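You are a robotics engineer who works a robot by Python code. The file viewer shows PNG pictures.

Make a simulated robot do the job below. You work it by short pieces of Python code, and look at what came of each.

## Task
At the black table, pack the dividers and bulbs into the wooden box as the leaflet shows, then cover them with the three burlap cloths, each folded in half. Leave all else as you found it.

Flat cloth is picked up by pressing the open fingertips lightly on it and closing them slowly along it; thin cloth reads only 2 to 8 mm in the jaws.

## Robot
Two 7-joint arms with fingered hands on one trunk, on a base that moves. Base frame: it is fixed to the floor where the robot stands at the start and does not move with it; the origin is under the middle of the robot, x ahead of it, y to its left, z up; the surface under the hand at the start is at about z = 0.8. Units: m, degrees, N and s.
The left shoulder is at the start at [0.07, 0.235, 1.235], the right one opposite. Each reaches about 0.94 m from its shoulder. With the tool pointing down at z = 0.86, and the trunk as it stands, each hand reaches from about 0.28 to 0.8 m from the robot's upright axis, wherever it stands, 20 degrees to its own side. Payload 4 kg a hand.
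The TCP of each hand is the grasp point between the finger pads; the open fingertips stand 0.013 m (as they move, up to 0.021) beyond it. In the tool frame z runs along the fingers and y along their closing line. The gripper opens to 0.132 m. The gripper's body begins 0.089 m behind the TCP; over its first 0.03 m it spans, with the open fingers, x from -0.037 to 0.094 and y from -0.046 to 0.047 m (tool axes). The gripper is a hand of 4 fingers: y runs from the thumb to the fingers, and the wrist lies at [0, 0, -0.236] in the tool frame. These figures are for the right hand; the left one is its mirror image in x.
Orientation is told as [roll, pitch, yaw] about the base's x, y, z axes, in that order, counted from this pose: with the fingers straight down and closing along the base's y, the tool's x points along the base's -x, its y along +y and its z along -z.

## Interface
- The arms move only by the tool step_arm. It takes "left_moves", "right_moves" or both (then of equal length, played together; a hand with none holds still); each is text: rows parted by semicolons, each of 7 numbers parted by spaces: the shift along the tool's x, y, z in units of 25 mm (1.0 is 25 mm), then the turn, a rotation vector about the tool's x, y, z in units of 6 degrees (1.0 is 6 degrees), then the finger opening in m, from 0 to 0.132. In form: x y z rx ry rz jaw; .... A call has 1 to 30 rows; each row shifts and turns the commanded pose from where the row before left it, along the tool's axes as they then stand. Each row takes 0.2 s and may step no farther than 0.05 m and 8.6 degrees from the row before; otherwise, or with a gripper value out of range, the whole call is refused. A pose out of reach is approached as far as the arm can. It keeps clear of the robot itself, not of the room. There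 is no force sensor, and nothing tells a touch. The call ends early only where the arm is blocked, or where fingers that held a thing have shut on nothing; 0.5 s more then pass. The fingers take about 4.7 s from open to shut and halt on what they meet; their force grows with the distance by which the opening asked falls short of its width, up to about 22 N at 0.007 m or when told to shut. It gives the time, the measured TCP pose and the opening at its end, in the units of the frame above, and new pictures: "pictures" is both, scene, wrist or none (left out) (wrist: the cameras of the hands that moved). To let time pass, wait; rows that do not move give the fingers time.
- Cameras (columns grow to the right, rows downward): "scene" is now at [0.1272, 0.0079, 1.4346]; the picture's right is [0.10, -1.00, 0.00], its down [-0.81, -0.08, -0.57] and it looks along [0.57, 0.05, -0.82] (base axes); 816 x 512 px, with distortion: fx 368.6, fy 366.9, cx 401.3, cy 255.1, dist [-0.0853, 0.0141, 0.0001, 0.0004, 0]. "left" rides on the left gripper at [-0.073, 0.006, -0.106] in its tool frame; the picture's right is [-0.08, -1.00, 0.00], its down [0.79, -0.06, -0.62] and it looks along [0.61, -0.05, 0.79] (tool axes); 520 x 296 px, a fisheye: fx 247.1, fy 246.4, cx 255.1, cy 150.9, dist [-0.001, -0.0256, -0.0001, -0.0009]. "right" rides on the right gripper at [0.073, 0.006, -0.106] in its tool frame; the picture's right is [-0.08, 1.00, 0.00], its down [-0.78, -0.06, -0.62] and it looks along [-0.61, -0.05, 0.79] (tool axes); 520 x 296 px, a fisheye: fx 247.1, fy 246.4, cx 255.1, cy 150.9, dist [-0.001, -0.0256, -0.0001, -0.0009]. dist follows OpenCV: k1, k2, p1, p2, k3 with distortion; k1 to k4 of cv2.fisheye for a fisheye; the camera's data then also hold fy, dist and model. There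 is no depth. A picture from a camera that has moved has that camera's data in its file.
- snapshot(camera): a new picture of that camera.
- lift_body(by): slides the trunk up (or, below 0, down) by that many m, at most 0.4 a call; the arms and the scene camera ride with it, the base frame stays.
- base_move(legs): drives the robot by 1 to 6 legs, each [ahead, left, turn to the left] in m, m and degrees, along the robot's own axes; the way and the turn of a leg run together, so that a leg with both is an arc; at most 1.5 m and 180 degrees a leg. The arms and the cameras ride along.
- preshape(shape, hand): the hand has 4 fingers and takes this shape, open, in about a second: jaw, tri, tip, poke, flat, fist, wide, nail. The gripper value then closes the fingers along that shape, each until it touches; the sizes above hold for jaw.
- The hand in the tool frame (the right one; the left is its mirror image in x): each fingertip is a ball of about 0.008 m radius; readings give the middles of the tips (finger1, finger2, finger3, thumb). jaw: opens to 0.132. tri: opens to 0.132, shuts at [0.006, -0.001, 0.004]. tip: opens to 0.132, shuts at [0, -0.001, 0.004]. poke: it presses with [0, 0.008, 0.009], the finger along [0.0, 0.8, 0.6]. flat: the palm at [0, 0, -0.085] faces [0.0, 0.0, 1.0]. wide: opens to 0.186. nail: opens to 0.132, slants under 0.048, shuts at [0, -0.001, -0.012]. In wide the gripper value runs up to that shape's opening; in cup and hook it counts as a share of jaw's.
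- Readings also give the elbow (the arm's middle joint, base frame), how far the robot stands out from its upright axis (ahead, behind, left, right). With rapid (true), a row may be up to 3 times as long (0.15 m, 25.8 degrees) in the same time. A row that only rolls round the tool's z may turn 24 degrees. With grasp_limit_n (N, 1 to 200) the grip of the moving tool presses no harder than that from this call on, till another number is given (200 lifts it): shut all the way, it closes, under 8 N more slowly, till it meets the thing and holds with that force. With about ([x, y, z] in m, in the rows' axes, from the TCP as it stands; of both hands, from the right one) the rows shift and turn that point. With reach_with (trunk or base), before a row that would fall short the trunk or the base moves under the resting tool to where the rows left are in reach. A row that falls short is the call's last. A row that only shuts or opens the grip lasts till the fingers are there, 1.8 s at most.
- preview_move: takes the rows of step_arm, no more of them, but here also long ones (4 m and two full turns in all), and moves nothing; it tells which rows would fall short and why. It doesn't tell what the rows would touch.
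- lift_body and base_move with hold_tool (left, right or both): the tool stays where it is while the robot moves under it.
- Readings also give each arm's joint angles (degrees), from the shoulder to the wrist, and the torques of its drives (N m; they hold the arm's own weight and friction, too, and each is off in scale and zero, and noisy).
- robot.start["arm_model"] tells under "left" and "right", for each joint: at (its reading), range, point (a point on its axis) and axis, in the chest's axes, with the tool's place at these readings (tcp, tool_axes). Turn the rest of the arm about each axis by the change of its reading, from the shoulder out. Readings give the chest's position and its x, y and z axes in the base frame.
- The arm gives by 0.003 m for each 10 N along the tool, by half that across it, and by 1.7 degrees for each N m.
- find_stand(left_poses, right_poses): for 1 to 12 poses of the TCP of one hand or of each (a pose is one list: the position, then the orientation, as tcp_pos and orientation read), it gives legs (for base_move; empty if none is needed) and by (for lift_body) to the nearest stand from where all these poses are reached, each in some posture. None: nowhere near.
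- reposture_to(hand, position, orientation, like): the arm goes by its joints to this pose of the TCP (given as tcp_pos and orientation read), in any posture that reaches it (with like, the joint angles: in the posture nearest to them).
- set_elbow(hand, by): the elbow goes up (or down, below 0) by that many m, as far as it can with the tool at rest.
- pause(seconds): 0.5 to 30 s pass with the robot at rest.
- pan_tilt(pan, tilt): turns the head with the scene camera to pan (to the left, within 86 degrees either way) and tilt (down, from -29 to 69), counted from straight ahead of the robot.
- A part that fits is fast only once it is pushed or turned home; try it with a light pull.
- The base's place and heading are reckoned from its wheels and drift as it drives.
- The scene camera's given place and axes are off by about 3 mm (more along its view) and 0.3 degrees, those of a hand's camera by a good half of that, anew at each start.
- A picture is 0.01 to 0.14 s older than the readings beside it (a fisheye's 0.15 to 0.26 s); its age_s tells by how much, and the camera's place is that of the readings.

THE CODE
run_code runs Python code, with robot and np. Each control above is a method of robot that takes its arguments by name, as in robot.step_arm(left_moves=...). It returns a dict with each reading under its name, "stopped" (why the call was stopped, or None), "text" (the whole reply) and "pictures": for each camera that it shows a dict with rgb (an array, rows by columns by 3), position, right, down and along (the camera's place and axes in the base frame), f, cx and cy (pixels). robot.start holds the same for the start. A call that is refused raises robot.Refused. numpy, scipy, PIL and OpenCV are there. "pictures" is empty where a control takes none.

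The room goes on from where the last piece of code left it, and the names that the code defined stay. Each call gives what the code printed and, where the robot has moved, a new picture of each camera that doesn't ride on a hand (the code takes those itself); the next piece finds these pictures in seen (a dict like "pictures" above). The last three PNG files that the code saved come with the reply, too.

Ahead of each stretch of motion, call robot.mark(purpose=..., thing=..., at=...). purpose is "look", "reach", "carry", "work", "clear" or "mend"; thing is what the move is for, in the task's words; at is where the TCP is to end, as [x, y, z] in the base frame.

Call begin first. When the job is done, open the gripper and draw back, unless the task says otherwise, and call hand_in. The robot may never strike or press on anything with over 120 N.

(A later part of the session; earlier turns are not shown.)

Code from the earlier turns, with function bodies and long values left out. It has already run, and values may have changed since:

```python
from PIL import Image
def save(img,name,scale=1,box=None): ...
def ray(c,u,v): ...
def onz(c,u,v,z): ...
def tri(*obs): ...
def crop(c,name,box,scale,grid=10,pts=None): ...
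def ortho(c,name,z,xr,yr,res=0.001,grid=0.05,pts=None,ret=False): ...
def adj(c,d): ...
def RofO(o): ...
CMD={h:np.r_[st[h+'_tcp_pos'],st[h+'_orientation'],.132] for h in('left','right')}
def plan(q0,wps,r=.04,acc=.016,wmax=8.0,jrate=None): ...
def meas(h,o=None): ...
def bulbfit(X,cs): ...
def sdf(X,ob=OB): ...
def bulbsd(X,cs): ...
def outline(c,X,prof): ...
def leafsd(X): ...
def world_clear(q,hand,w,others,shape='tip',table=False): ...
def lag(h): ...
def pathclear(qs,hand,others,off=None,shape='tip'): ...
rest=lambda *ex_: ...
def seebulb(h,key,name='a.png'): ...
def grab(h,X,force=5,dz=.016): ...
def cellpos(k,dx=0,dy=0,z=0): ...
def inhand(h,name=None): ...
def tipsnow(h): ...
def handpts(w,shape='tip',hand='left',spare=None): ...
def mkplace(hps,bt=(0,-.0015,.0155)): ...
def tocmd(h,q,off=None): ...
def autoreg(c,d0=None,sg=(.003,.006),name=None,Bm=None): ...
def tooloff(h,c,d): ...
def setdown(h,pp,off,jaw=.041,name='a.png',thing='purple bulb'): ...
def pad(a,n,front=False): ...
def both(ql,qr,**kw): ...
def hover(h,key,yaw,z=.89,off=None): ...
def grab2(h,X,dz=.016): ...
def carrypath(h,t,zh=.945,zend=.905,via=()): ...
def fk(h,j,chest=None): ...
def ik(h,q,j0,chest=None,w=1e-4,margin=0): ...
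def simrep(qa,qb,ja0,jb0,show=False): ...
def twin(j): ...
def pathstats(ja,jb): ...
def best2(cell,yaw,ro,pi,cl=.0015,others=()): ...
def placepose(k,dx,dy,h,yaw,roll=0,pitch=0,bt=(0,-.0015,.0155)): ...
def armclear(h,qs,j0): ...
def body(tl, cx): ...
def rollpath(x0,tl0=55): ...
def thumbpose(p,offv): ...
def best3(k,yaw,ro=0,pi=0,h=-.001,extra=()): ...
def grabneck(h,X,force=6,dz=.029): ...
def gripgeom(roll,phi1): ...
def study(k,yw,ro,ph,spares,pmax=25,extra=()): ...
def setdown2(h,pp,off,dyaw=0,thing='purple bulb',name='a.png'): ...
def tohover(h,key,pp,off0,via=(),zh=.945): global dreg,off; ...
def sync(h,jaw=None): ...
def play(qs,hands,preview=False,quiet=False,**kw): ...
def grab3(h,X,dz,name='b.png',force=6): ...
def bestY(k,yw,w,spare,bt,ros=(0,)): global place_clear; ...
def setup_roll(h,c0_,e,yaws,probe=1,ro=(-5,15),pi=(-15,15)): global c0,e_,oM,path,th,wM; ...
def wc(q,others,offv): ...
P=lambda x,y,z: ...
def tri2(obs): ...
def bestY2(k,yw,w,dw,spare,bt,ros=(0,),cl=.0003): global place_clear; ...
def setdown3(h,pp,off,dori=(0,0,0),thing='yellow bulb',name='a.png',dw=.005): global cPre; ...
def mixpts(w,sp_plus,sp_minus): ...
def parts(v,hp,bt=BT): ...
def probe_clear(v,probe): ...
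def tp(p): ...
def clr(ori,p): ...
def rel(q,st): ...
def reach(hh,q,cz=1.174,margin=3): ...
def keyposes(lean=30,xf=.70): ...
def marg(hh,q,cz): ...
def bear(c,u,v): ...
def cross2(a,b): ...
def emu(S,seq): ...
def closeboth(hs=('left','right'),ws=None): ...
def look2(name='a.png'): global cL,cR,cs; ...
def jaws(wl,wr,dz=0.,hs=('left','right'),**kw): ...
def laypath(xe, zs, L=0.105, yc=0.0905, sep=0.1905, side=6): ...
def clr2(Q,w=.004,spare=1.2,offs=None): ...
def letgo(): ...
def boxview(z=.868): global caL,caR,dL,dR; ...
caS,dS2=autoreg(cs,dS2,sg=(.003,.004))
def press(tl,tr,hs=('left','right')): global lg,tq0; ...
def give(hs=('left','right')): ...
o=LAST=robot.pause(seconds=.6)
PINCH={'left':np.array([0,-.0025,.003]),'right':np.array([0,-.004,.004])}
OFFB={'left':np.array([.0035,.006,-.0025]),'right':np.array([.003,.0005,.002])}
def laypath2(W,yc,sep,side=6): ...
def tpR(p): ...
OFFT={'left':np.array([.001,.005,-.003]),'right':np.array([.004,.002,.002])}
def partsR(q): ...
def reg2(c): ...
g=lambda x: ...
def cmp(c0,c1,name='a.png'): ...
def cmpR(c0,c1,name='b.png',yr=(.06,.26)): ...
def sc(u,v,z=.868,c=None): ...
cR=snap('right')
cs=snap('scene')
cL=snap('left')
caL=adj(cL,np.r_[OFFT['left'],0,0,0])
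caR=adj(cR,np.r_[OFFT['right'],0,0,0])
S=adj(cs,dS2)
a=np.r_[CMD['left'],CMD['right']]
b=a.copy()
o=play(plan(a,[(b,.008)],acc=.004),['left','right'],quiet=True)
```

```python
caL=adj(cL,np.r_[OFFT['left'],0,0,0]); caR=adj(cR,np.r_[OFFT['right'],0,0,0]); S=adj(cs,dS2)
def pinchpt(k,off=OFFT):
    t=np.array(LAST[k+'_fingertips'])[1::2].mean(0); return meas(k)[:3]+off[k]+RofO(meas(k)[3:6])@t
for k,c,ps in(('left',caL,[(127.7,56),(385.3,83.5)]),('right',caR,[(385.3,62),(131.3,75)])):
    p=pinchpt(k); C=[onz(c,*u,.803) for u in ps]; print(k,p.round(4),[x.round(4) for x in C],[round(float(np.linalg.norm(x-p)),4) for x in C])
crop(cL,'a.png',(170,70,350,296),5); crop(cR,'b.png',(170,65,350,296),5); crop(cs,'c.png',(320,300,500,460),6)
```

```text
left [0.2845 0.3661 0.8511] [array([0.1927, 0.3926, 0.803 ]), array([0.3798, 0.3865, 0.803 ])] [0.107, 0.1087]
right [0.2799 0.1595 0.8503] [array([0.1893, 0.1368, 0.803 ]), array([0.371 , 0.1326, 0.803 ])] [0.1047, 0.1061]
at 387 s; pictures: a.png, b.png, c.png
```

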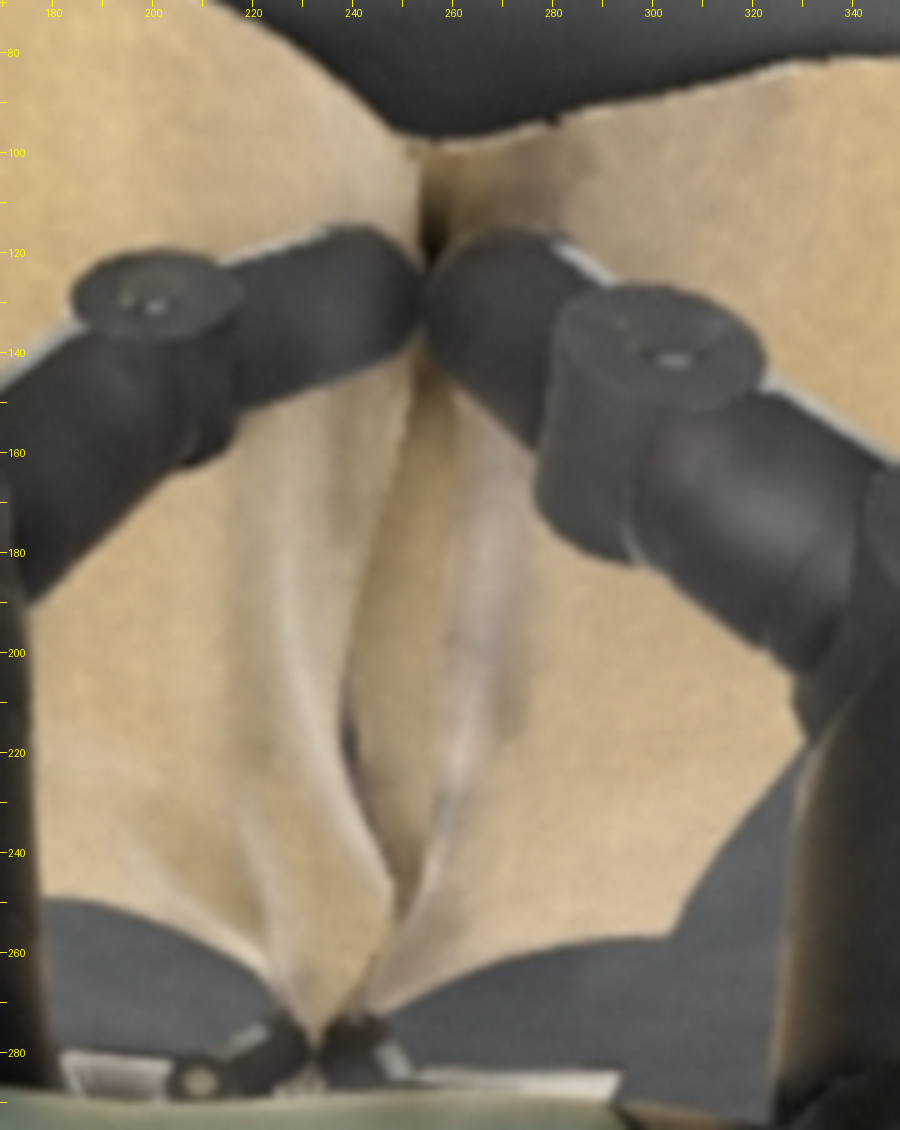

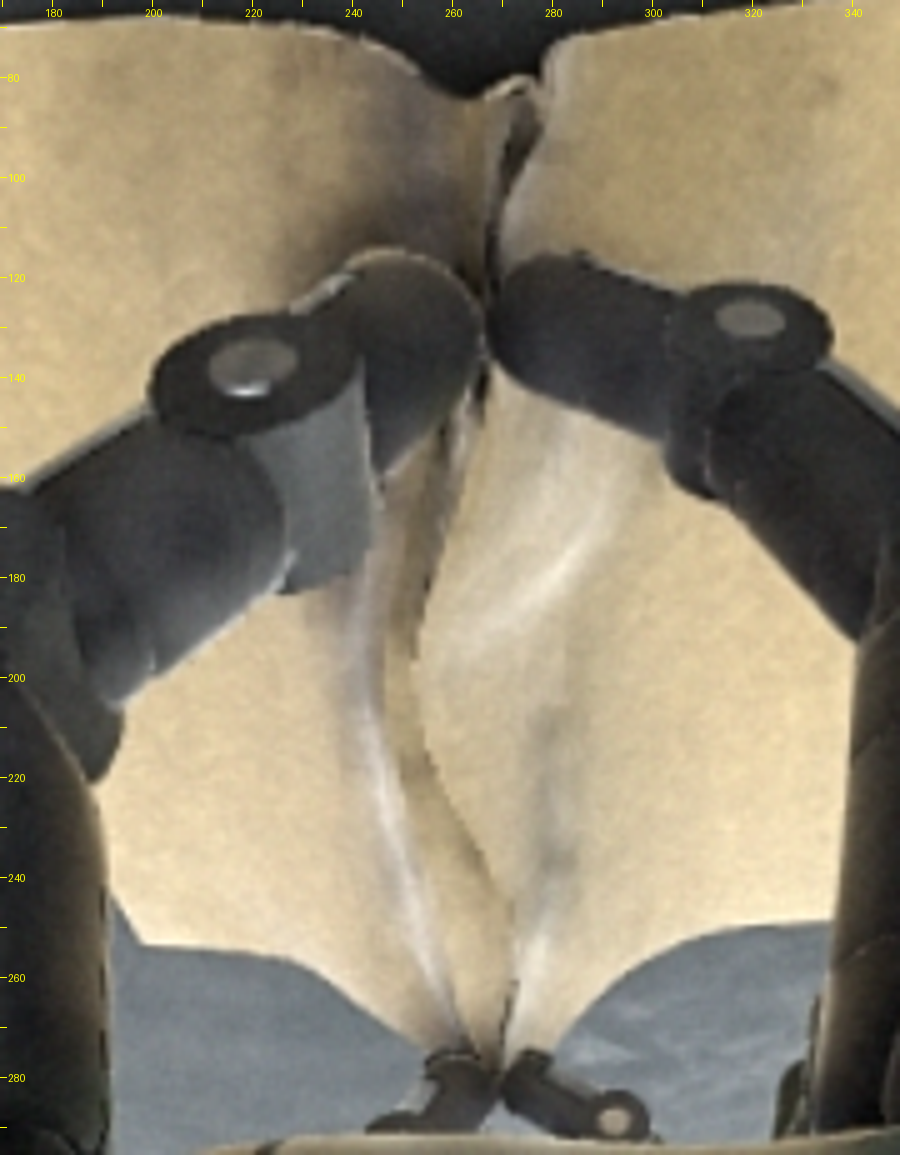

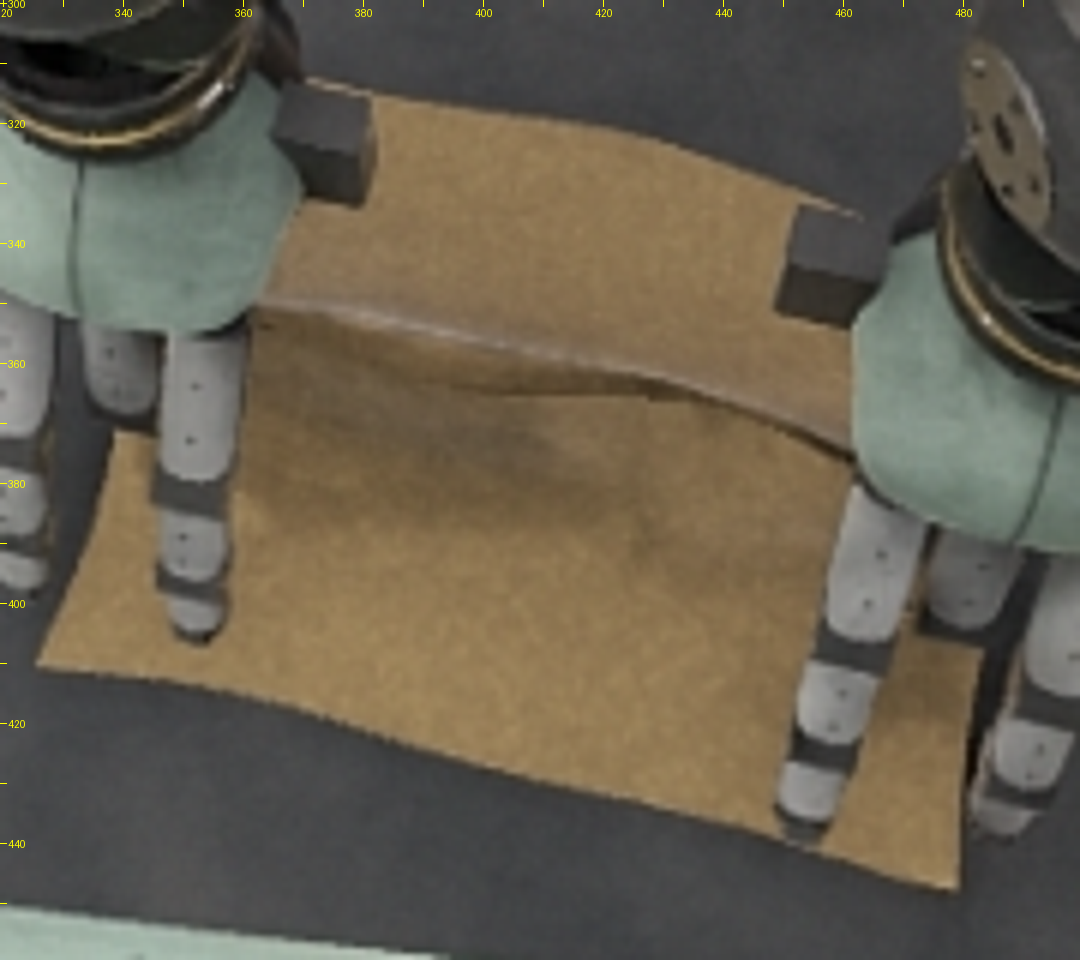

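```python
a=np.r_[CMD['left'],CMD['right']]; b=a.copy(); b[[2,9]]=[.935,.931]; c=b.copy(); c[[2,9]]=[.985,.981]; c[0]=.345; c[7]=.346
Q=plan(a,[(b,.014,.04),(c,.018)],acc=.005); print(len(Q),clr2(Q,offs=OFFT))
robot.mark(purpose='carry',thing='tan burlap cloth',at=c[7:10].tolist())
o=play(Q,['left','right'],quiet=True); print(o['stopped'],meas('left').round(4),meas('right').round(4),o['left_fingertips'],o['right_fingertips'])
look2(); crop(cs,'c.png',(290,240,540,440),5)
```

```text
13 [(189, 29), (189, 29), (190, 29), (193, 29), (196, 29), (198, 28), (199, 29), (198, 29), (195, 29), (193, 29), (191, 30), (190, 31), (189, 32)]
None [ 3.449e-01  3.616e-01  9.851e-01 -1.000e-01  0.000e+00  9.010e+01
  9.200e-03] [3.454e-01 1.585e-01 9.795e-01 2.000e-01 0.000e+00 8.990e+01 5.300e-03] [[-0.0237, 0.0771, 0.0041], [0.0, 0.0093, 0.0031], [0.0238, 0.0768, 0.0042], [0.0002, -0.0081, 0.0015]] [[0.0231, 0.0777, 0.0044], [0.0, 0.0135, 0.0039], [-0.022, 0.089, 0.0], [0.0005, -0.0043, 0.0025]]
at 391 s; pictures: scene, a.png, c.png
```

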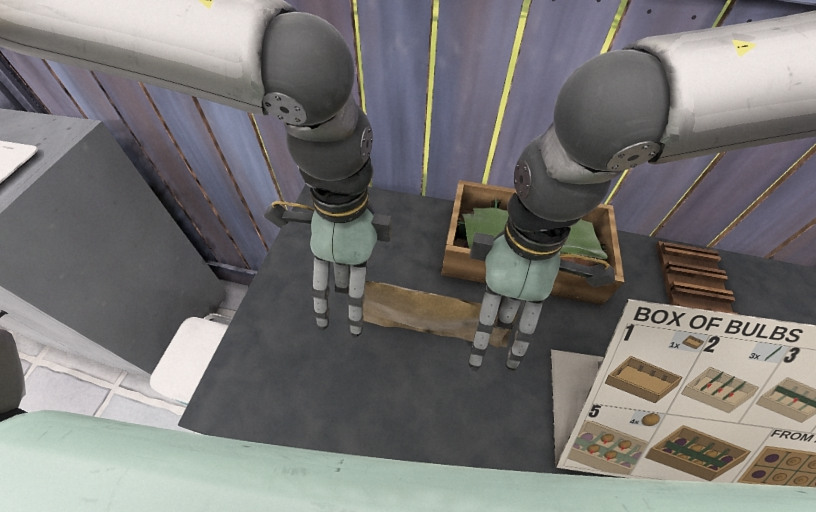

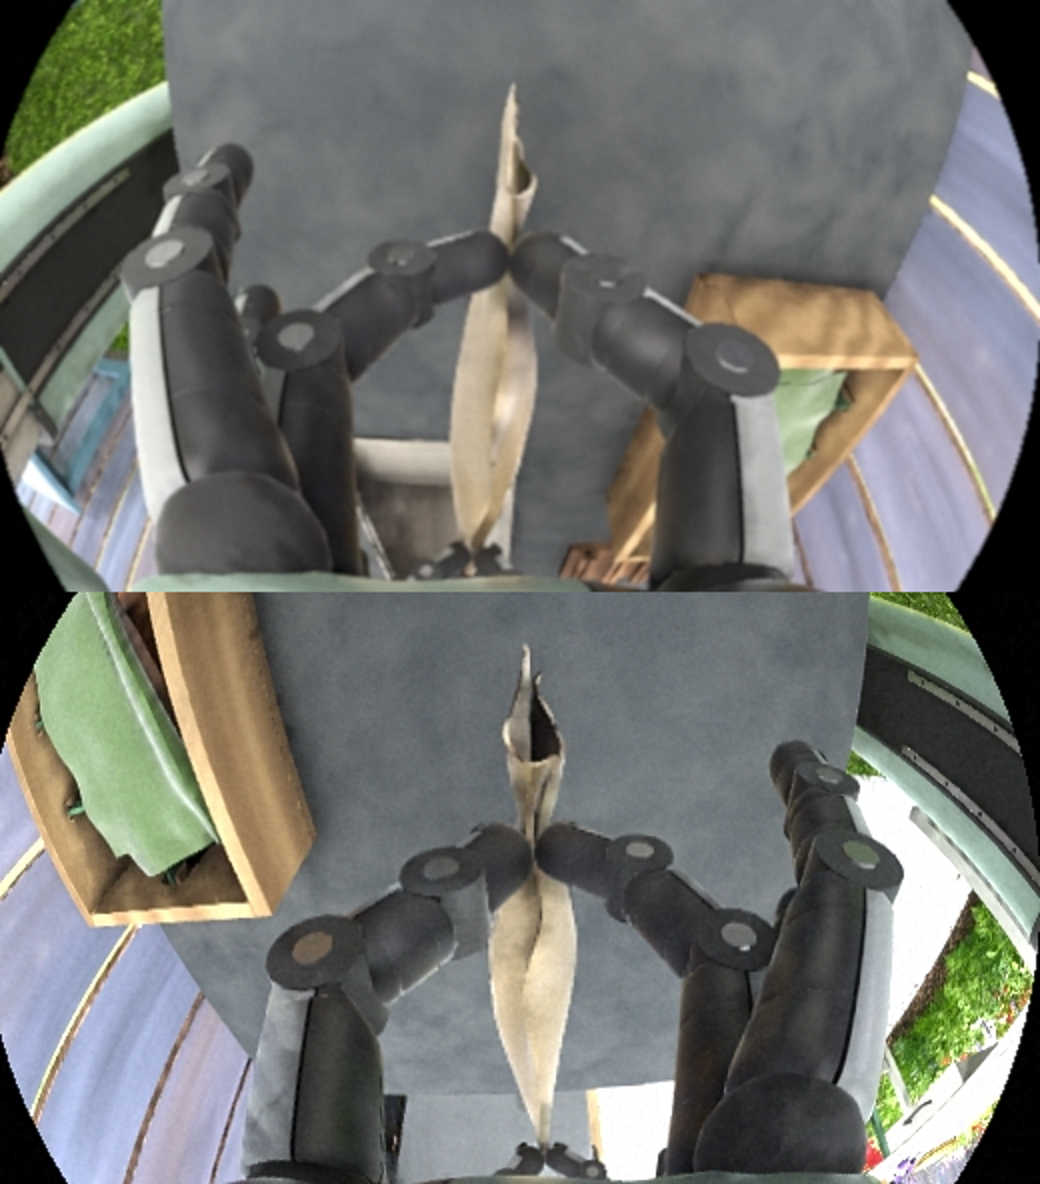

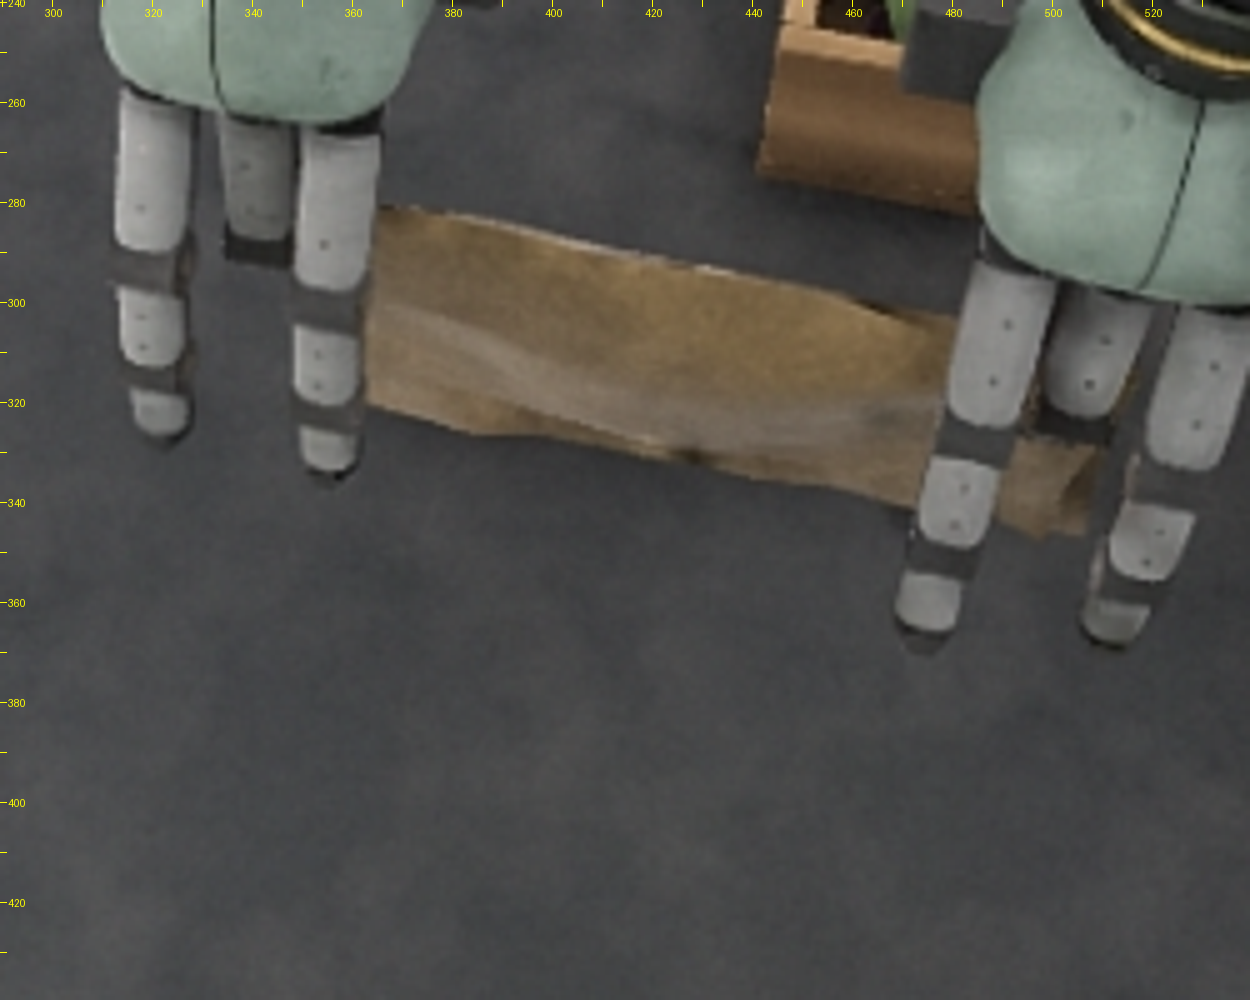

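```python
caL=adj(cL,np.r_[OFFT['left'],0,0,0]); caR=adj(cR,np.r_[OFFT['right'],0,0,0]); S=adj(cs,dS2)
a=np.array(Image.fromarray(cL['rgb']).crop((215,20,305,200)).resize((540,1080),Image.BICUBIC)); b=np.array(Image.fromarray(cR['rgb']).crop((220,10,310,190)).resize((540,1080),Image.BICUBIC))
save(np.hstack([a,b]),'a.png')
g=dict(cs); g['rgb']=(255*(cs['rgb']/255.)**.6).astype(np.uint8)
crop(g,'b.png',(300,260,380,345),12); crop(g,'c.png',(460,290,540,375),12)
pl,pr=pinchpt('left'),pinchpt('right'); print(pl,pr)
def onsphere(c,u,v,p,r):
    d=ray(c,u,v); o=np.array(c['position'])-p; b=o@d; t=-b+np.sqrt(b*b-o@o+r*r); return (np.array(c['position'])+t*d).round(4)
print('L near',onsphere(caL,256.5,42,pl,.108),'far',onsphere(caL,259.5,70,pl,.108))
print('R far',onsphere(caR,263,26.5,pr,.107),'near',onsphere(caR,269.3,41.5,pr,.105))
print(tri((caR,263,26.5),(S,506.5,346)),tri((caR,269.3,41.5),(S,497.5,347.3)))
```

```text
[0.34530419 0.36649896 0.97979896] [0.34478843 0.16025805 0.97831608]
L near [0.3447 0.3904 0.8745] far [0.3496 0.3633 0.8719]
R far [0.3389 0.1215 0.8787] near [0.3344 0.1356 0.8768]
(array([0.3398, 0.1243, 0.8709]), [2.1, 1.2]) (array([0.3351, 0.1383, 0.87  ]), [1.7, 1.0])
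at 391 s; pictures: a.png, b.png, c.png
```

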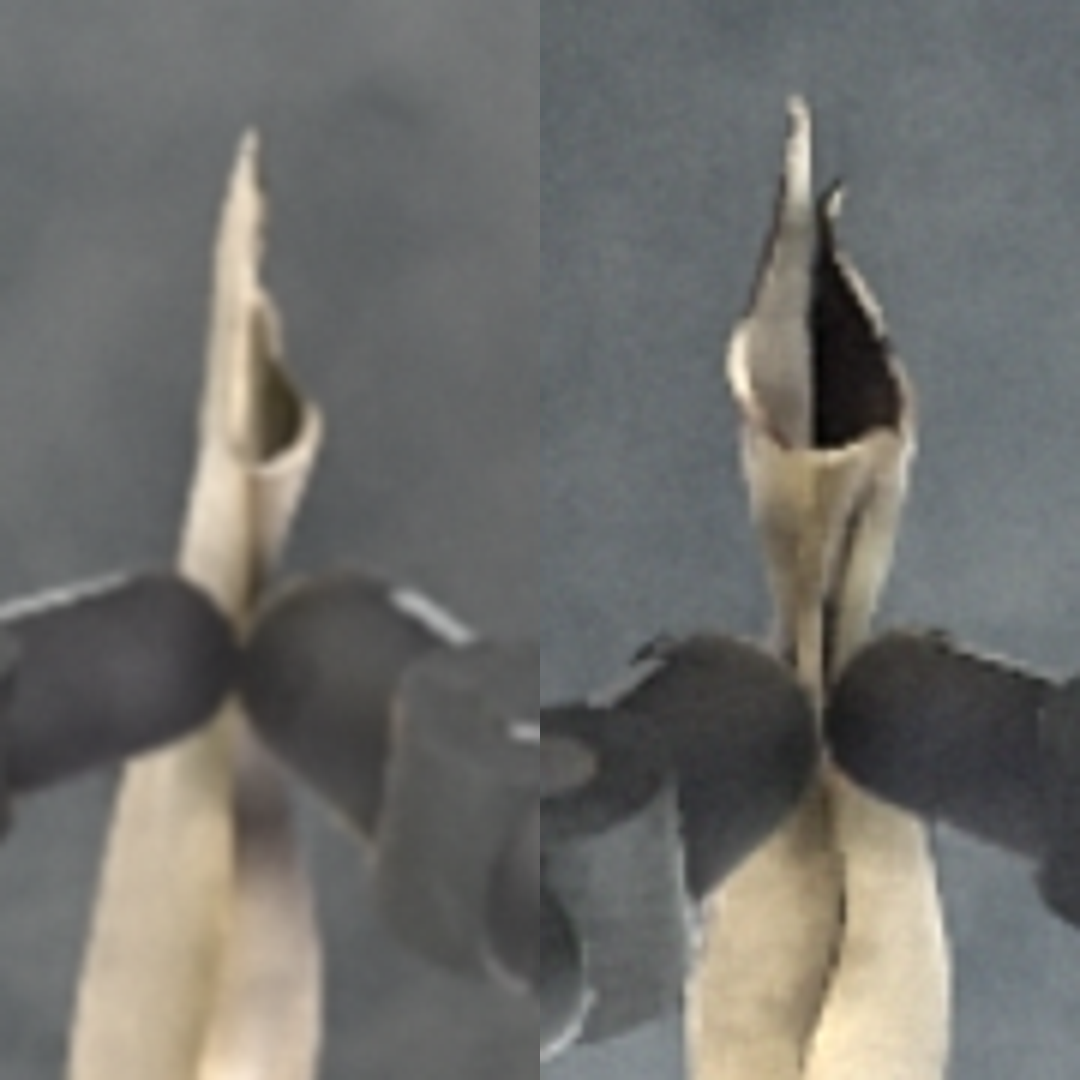

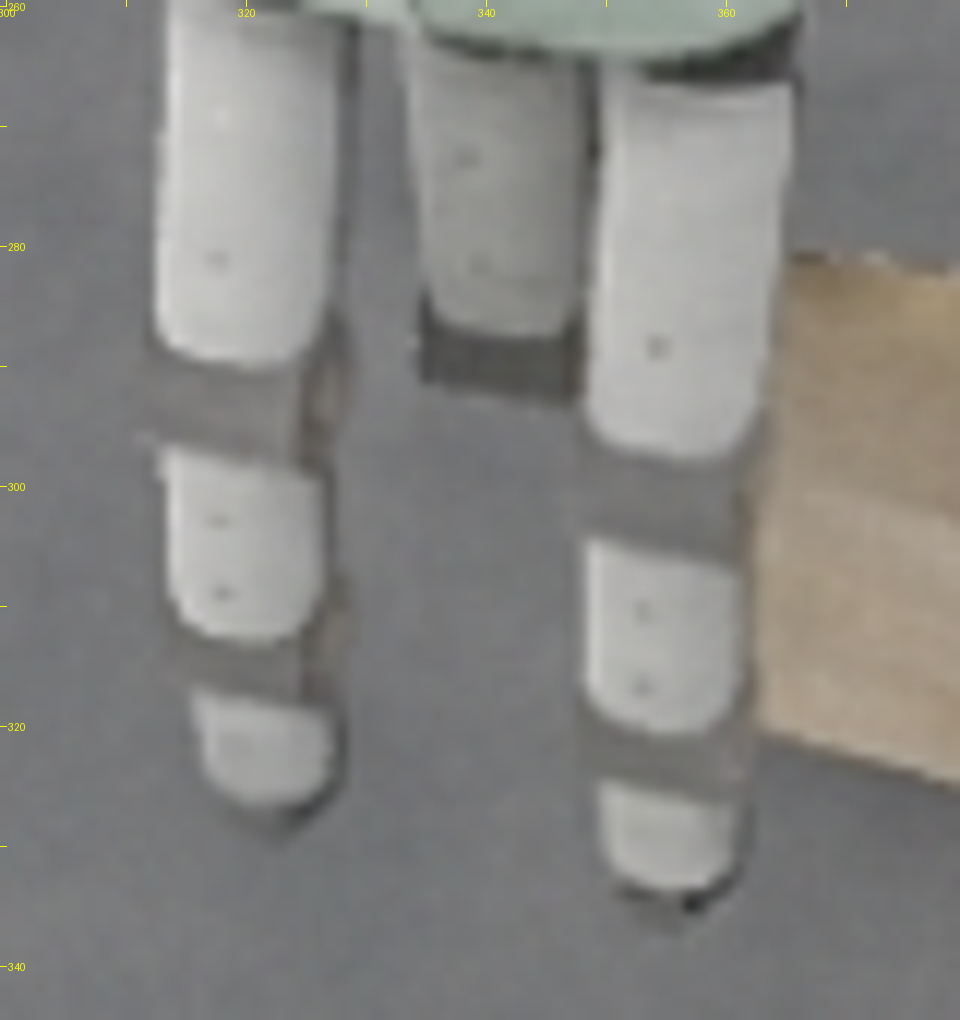

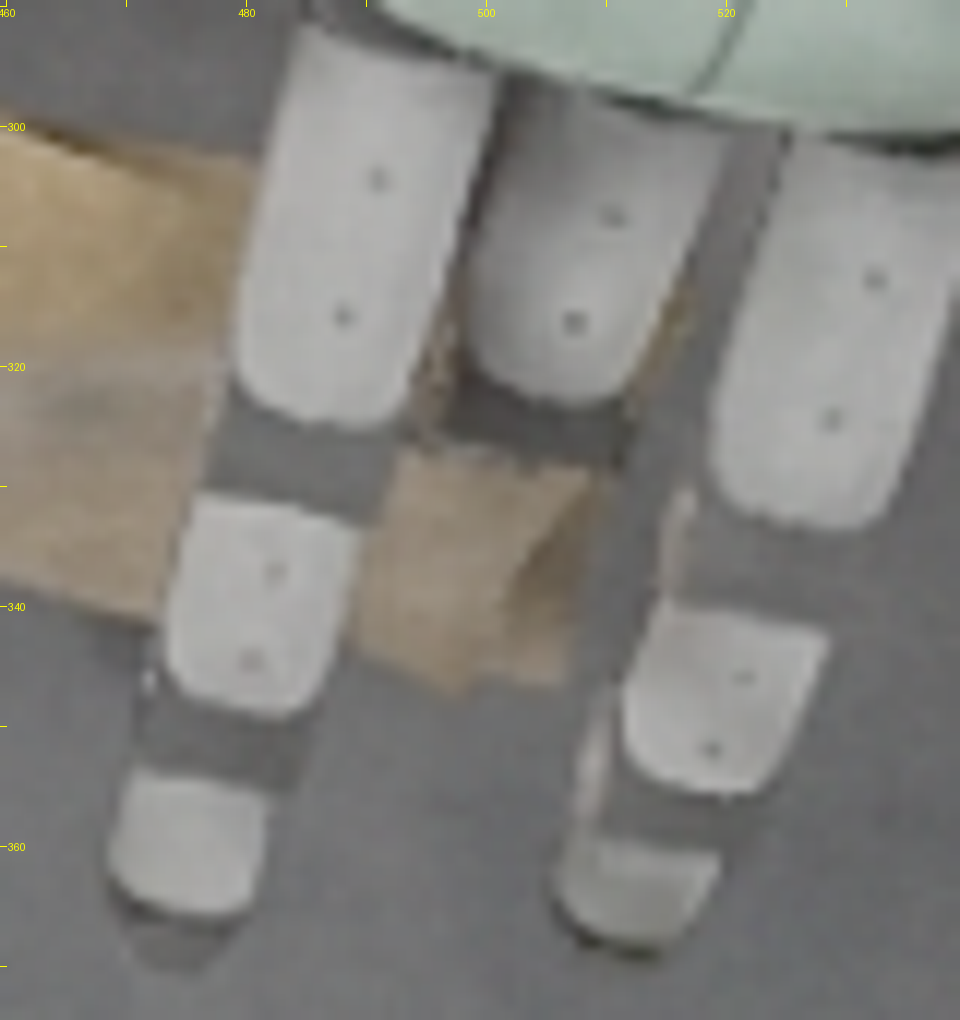

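```python
for k in CMD: PINCH[k]=np.array(LAST[k+'_fingertips'])[1::2].mean(0)*[0,1,1]
a=np.r_[CMD['left'],CMD['right']]
yc,sep=.099,.2045
LW=[(.660,1.005,24),(.644,.986,20),(.604,.946,10),(.570,.916,2),(.552,.897,0)]
import io,contextlib
for side in(0,6):
    w1=laypath2([(.50,1.03,6)],.235,sep,side/3)[0]; w2=laypath2([(.655,1.035,24)],yc,sep,side)[0]; L=laypath2(LW,yc,sep,side)
    QC=plan(a,[(w1,.024,.08),(w2,.022)],acc=.005); QLy=plan(w2,[(L[0],.012,.012)]+[(q,.012,.015) for q in L[1:-1]]+[(L[-1],.008)],acc=.004)
    print(side,len(QC),len(QLy),clr2(QC),clr2(QLy))
    with contextlib.redirect_stdout(io.StringIO()):
        o1=play(QC,['left','right'],preview=True); o2=play(np.vstack([QC[2::3],w2,QLy[1::2],QLy[-1]]),['left','right'],preview=True)
    print(o1['text'][:300]); print(o2['text'][:600])
```

```text
0 21 19 [(187, 31), (183, 32), (177, 35), (169, 44), (161, 58), (154, 77), (150, 77), (148, 80), (145, 86), (138, 95), (128, 106), (120, 118), (115, 116), (112, 114), (111, 114), (109, 115), (105, 101), (94, 90), (86, 82), (81, 77), (79, 76)] [(79, 75), (78, 75), (76, 73), (76, 73), (68, 75), (62, 68), (56, 63), (51, 58), (45, 52), (40, 47), (35, 39), (28, 31), (22, 23), (17, 18), (12, 13), (9, 9), (9, 8), (11, 9), (12, 10)]
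every row is in reach
left fingertips at the last pose, as now bent (base frame): [[0.582, 0.218, 1.006], [0.644, 0.195, 1.035], [0.582, 0.172, 1.006], [0.659, 0.195, 1.043]]
right fingertips at the last pose, as now bent (base frame): [[0.586, -0.027, 1.001], [0.643, -0.004, 1.026], [0.573, 0.019, 
every row is in reach
left fingertips at the last pose, as now bent (base frame): [[0.472, 0.218, 0.898], [0.54, 0.195, 0.9], [0.472, 0.172, 0.898], [0.557, 0.195, 0.901]]
right fingertips at the last pose, as now bent (base frame): [[0.476, -0.027, 0.892], [0.539, -0.004, 0.892], [0.464, 0.019, 0.897], [0.557, -0.004, 0.894]]
6 21 19 [(187, 31), (183, 32), (177, 35), (169, 44), (161, 58), (154, 77), (150, 77), (148, 80), (145, 86), (139, 95), (129, 106), (122, 118), (116, 116), (114, 114), (111, 114), (107, 115), (105, 101), (94, 90), (86, 82), (81, 77), (79, 76)] [(79, 75), (78, 75), (76, 73), (75, 73), (67, 75), (61, 68), (55, 63), (49, 58), (44, 52), (39, 47), (33, 39), (26, 31), (19, 23), (14, 18), (9, 13), (7, 9), (8, 8), (11, 9), (12, 10)]
every row is in reach
left fingertips at the last pose, as now bent (base frame): [[0.582, 0.215, 1.004], [0.644, 0.195, 1.035], [0.582, 0.169, 1.009], [0.659, 0.196, 1.043]]
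right fingertips at the last pose, as now bent (base frame): [[0.586, -0.027, 1.001], [0.643, -0.004, 1.026], [0.573, 0.019, 
every row is in reach
left fingertips at the last pose, as now bent (base frame): [[0.472, 0.218, 0.896], [0.54, 0.195, 0.9], [0.472, 0.172, 0.901], [0.557, 0.195, 0.901]]
right fingertips at the last pose, as now bent (base frame): [[0.476, -0.027, 0.892], [0.539, -0.004, 0.892], [0.464, 0.019, 0.897], [0.557, -0.004, 0.894]]
at 391 s; pictures: scene
```

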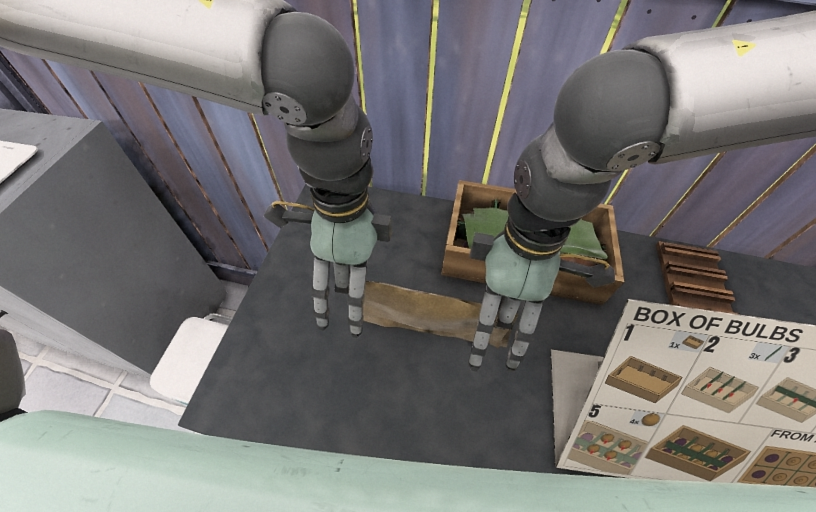

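```python
side=0
w1=laypath2([(.49,1.033,6)],.235,sep,side)[0]; w2=laypath2([(.655,1.035,24)],yc,sep,side)[0]; L=laypath2(LW,yc,sep,side)
QC=plan(a,[(w1,.024,.07),(w2,.022,.015),(L[0],.012)],acc=.005); print(len(QC),np.array(clr2(QC)).min(0),QC[:,[7,8,9]].round(3).tolist())
robot.mark(purpose='carry',thing='tan burlap cloth',at=L[-1][7:10].tolist())
o=play(QC,['left','right'],quiet=True); print(o['stopped'],meas('left').round(4),meas('right').round(4))
look2(); crop(cs,'c.png',(430,130,670,310),5)
```

```text
22 [74 31] [[0.348, 0.158, 0.982], [0.355, 0.156, 0.984], [0.367, 0.154, 0.989], [0.383, 0.152, 0.995], [0.403, 0.148, 1.002], [0.425, 0.144, 1.01], [0.447, 0.139, 1.018], [0.469, 0.132, 1.024], [0.489, 0.124, 1.029], [0.509, 0.113, 1.033], [0.528, 0.101, 1.035], [0.545, 0.088, 1.036], [0.562, 0.074, 1.036], [0.579, 0.06, 1.036], [0.595, 0.046, 1.037], [0.612, 0.032, 1.037], [0.629, 0.018, 1.037], [0.645, 0.004, 1.038], [0.656, -0.003, 1.029], [0.658, -0.004, 1.018], [0.659, -0.004, 1.01], [0.66, -0.004, 1.008]]
None [ 6.5520e-01  1.9460e-01  1.0105e+00 -2.4200e+01 -1.0000e-01  9.0100e+01
  8.1000e-03] [ 6.5960e-01 -3.7000e-03  1.0052e+00 -2.3800e+01 -1.0000e-01  9.0000e+01
  5.0000e-03]
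at 396 s; pictures: scene, a.png, c.png
```

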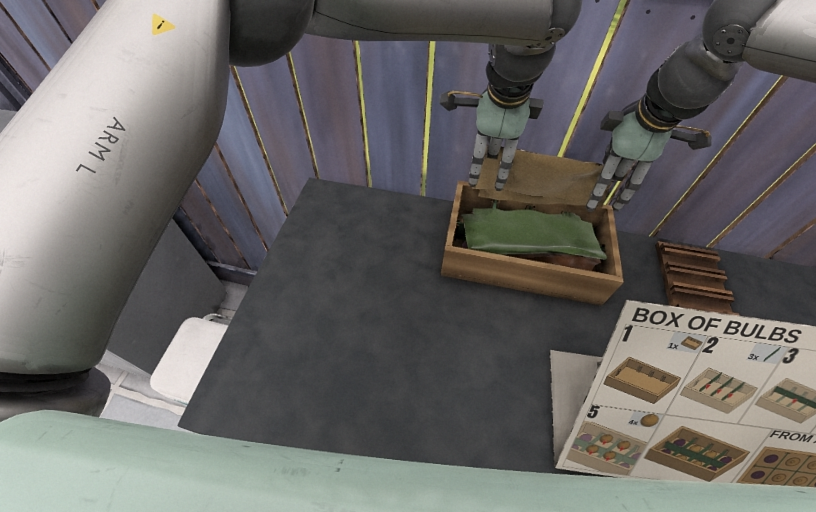

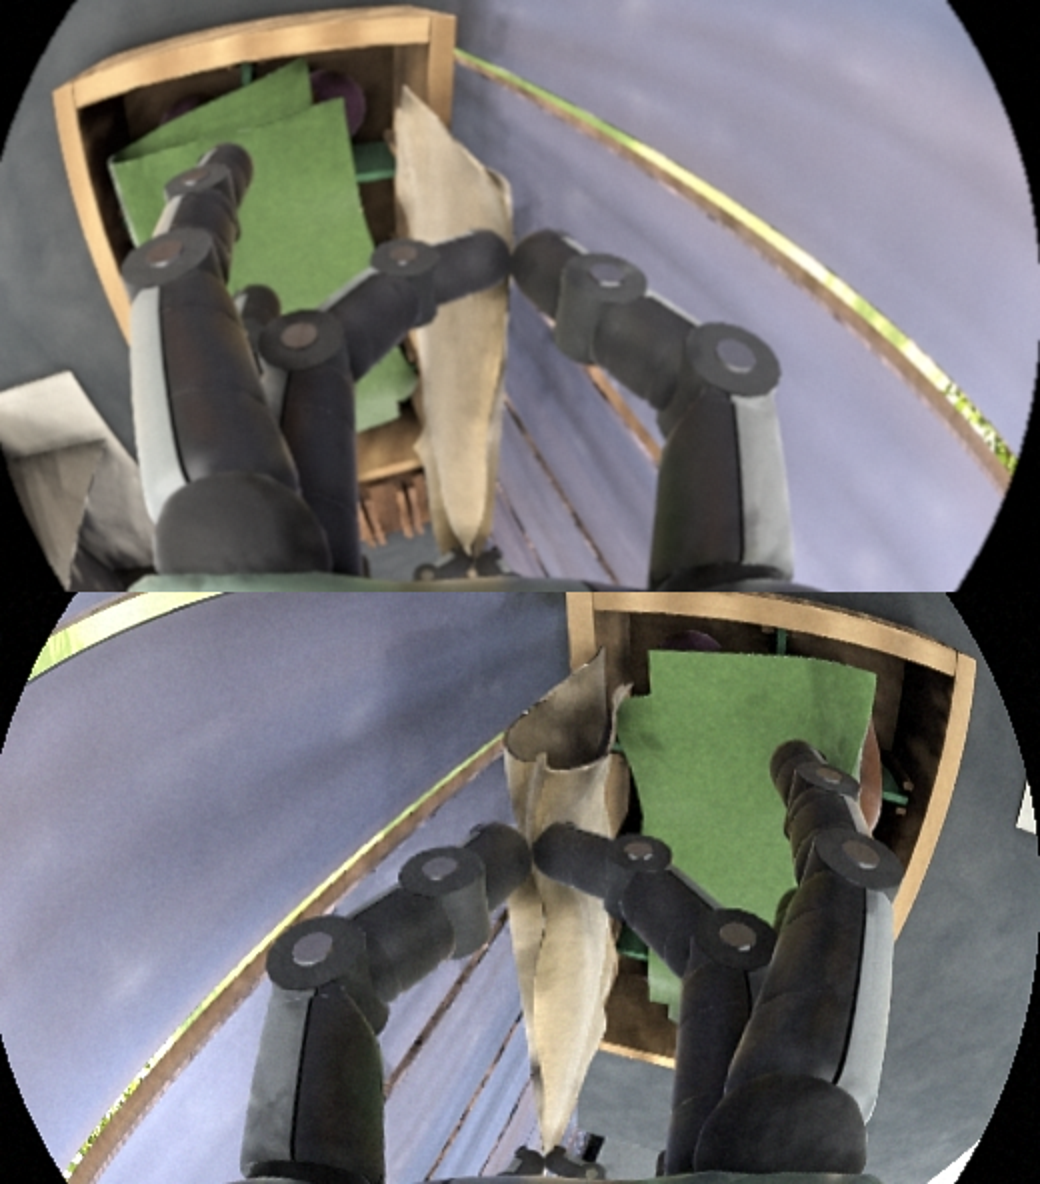

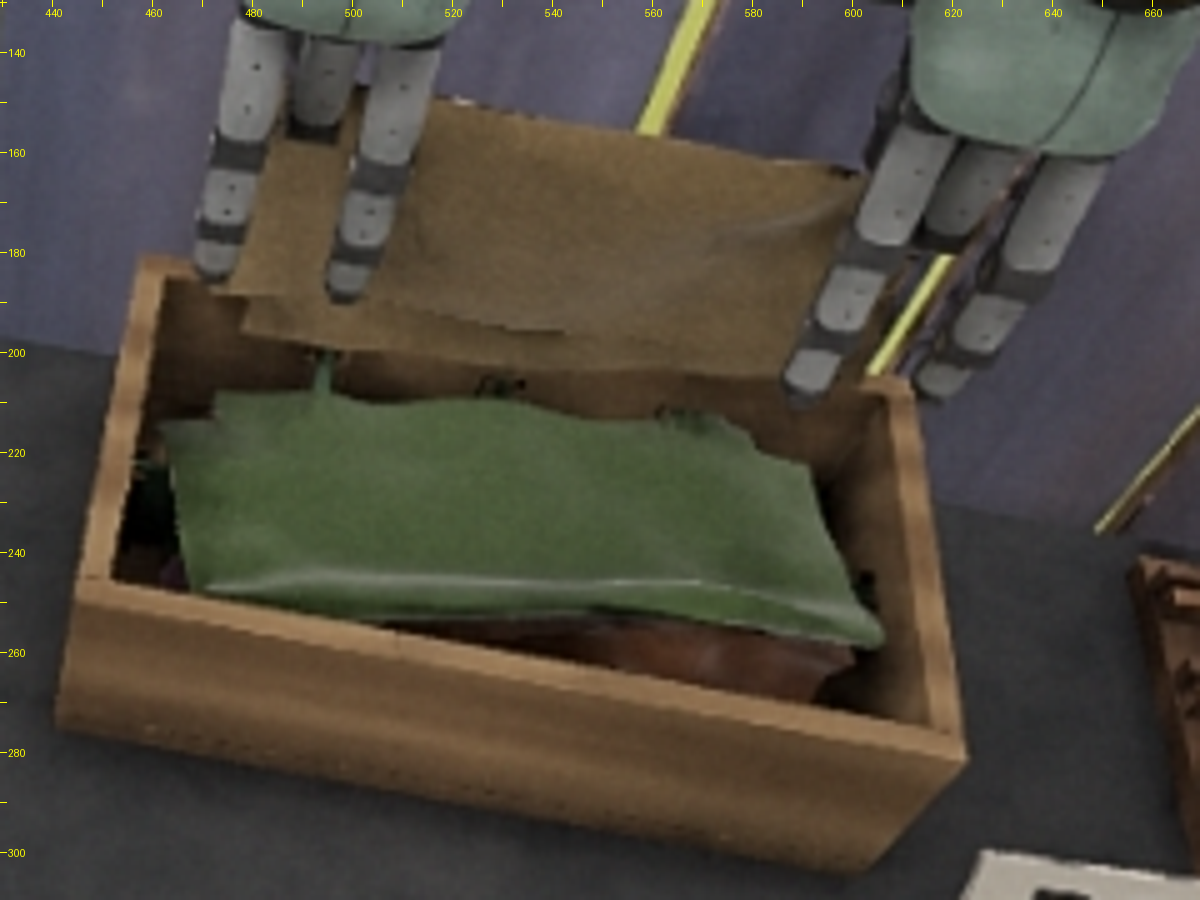

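```python
caL,dL=autoreg(cL,np.r_[OFFB['left'],0,0,0],sg=(.004,.008)); caR,dR=autoreg(cR,np.r_[OFFB['right'],0,0,0],sg=(.004,.008)); S=adj(cs,dS2)
oL,oR=tooloff('left',cL,dL),tooloff('right',cR,dR); print(oL.round(4),oR.round(4))
pl,pr=pinchpt('left',{'left':oL}),pinchpt('right',{'right':oR}); print(pl.round(4),pr.round(4))
print('L near',tri((caL,202.3,42),(S,473,188.3)),'far',tri((caL,194,66),(S,477.5,195.7)))
print('R far',onsphere(caR,302,27,pr,.114),'near',onsphere(caR,315.5,46,pr,.112))
print('green L',tri((caL,152,29),(S,461.3,214.3)),tri((caL,171.5,49),(S,472.3,208.3)),'R',tri((caR,324.5,29),(S,591,222.3)))
crop(cL,'a.png',(40,10,280,150),6); crop(cR,'b.png',(240,5,480,145),6)
```

```text
reg [ 0.0031  0.0043 -0.0019  0.0019 -0.0038  0.0107] [('iF', 20, 0.6), ('iL', 69, 0.2), ('iN', 24, -0.3), ('iR', 22, -0.0), ('oF', 11, -0.1), ('oL', 59, -0.2), ('oN', 24, 0.2), ('oR', 20, 0.1)]
reg [ 0.0033  0.0007  0.0026  0.0024 -0.0018 -0.0077] [('iL', 24, 0.0), ('iN', 29, -0.1), ('iR', 57, -0.0), ('oL', 22, 0.1), ('oN', 30, 0.0), ('oR', 38, 0.0)]
[ 0.0042  0.005  -0.0018] [0.0041 0.0005 0.0029]
[0.6609 0.2001 1.007 ] [ 0.6611 -0.0032  1.0033]
L near (array([0.66  , 0.2201, 0.8919]), [2.3, 1.0]) far (array([0.6515, 0.2025, 0.8854]), [4.7, 2.2])
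R far [ 0.6668 -0.0398  0.8955] near [ 0.6558 -0.0229  0.8932]
green L (array([0.6172, 0.2323, 0.8557]), [0.3, 0.1]) (array([0.6353, 0.2112, 0.8602]), [0.7, 0.3]) R (array([ 0.6531, -0.0332,  0.8608]), [0.0, 0.0])
at 396 s; pictures: a.png, b.png
```

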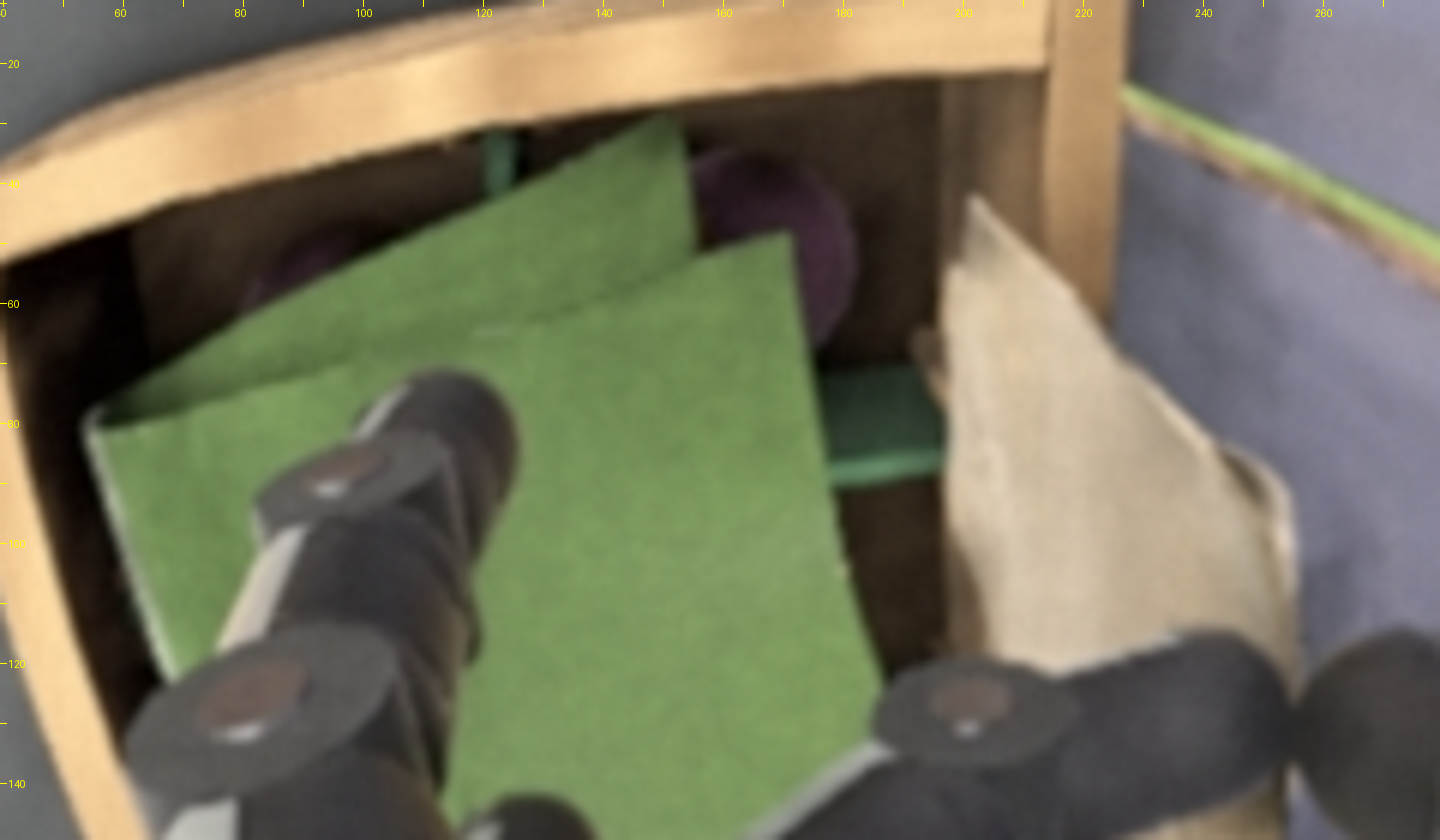

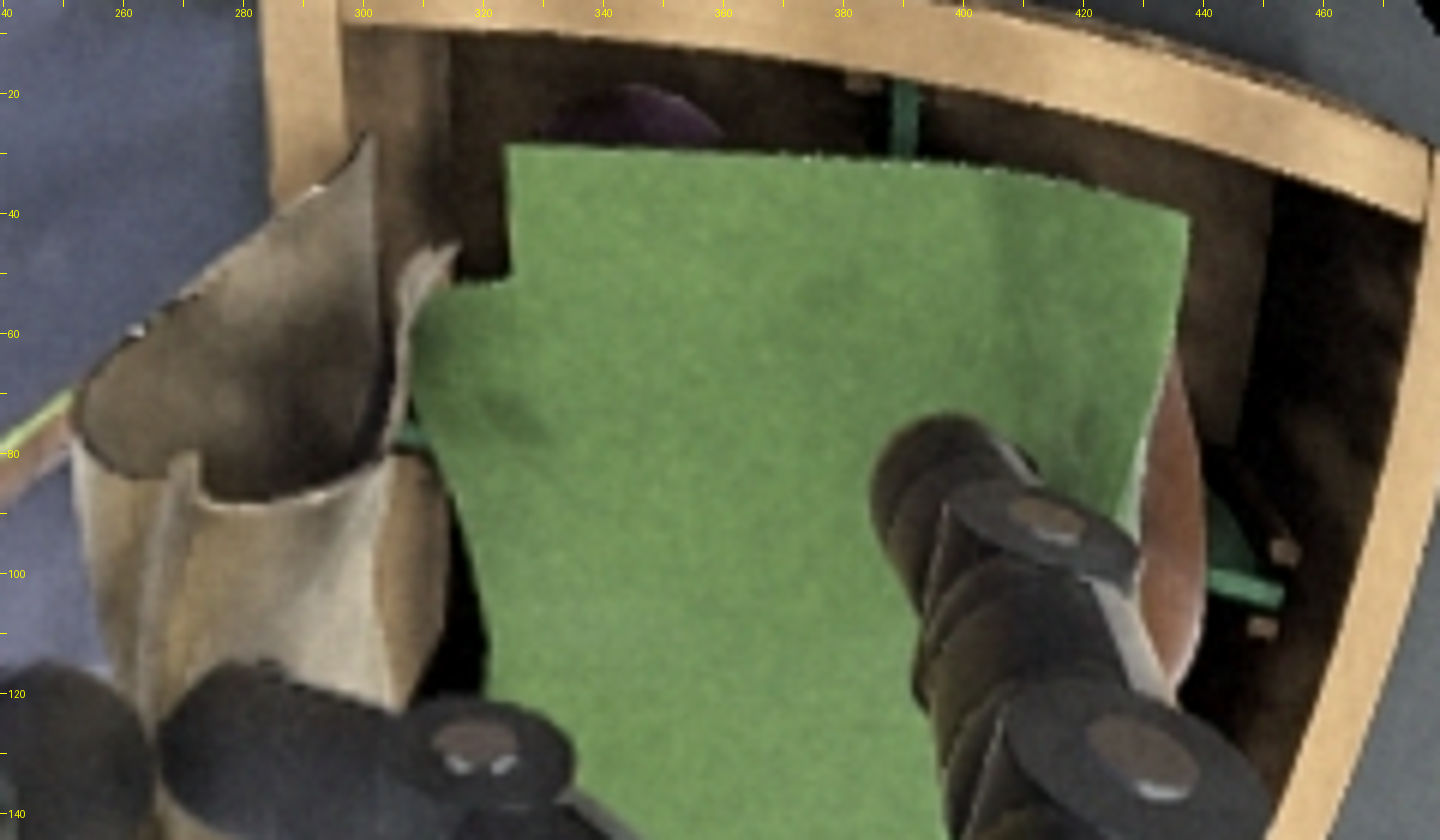

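```python
OFFB['left']=np.array([.004,.0055,-.002]); OFFB['right']=np.array([.0035,.0005,.0025])
LW=[(.650,.987,21),(.607,.947,10),(.569,.916,2),(.549,.897,0)]
L=laypath2(LW,yc,sep,0); a=np.r_[CMD['left'],CMD['right']]
QLy=plan(a,[(q,.011,.015) for q in L[:-1]]+[(L[-1],.008)],acc=.004); print(len(QLy),clr2(QLy))
robot.mark(purpose='carry',thing='tan burlap cloth',at=L[-1][7:10].tolist())
o=play(QLy,['left','right'],quiet=True); print(o['stopped'],meas('left').round(4),meas('right').round(4))
look2(); crop(cs,'c.png',(430,150,670,310),5)
```

```text
18 [(74, 71), (71, 73), (65, 71), (59, 65), (54, 60), (49, 56), (45, 52), (40, 48), (36, 42), (31, 34), (24, 26), (20, 21), (15, 16), (11, 12), (10, 9), (12, 10), (14, 11), (14, 12)]
None [ 5.459e-01  1.955e-01  9.025e-01 -4.000e-01  2.000e-01  9.000e+01
  7.900e-03] [ 5.487e-01 -4.000e-03  8.953e-01  5.000e-01 -2.000e-01  8.990e+01
  5.000e-03]
at 400 s; pictures: scene, a.png, c.png
```

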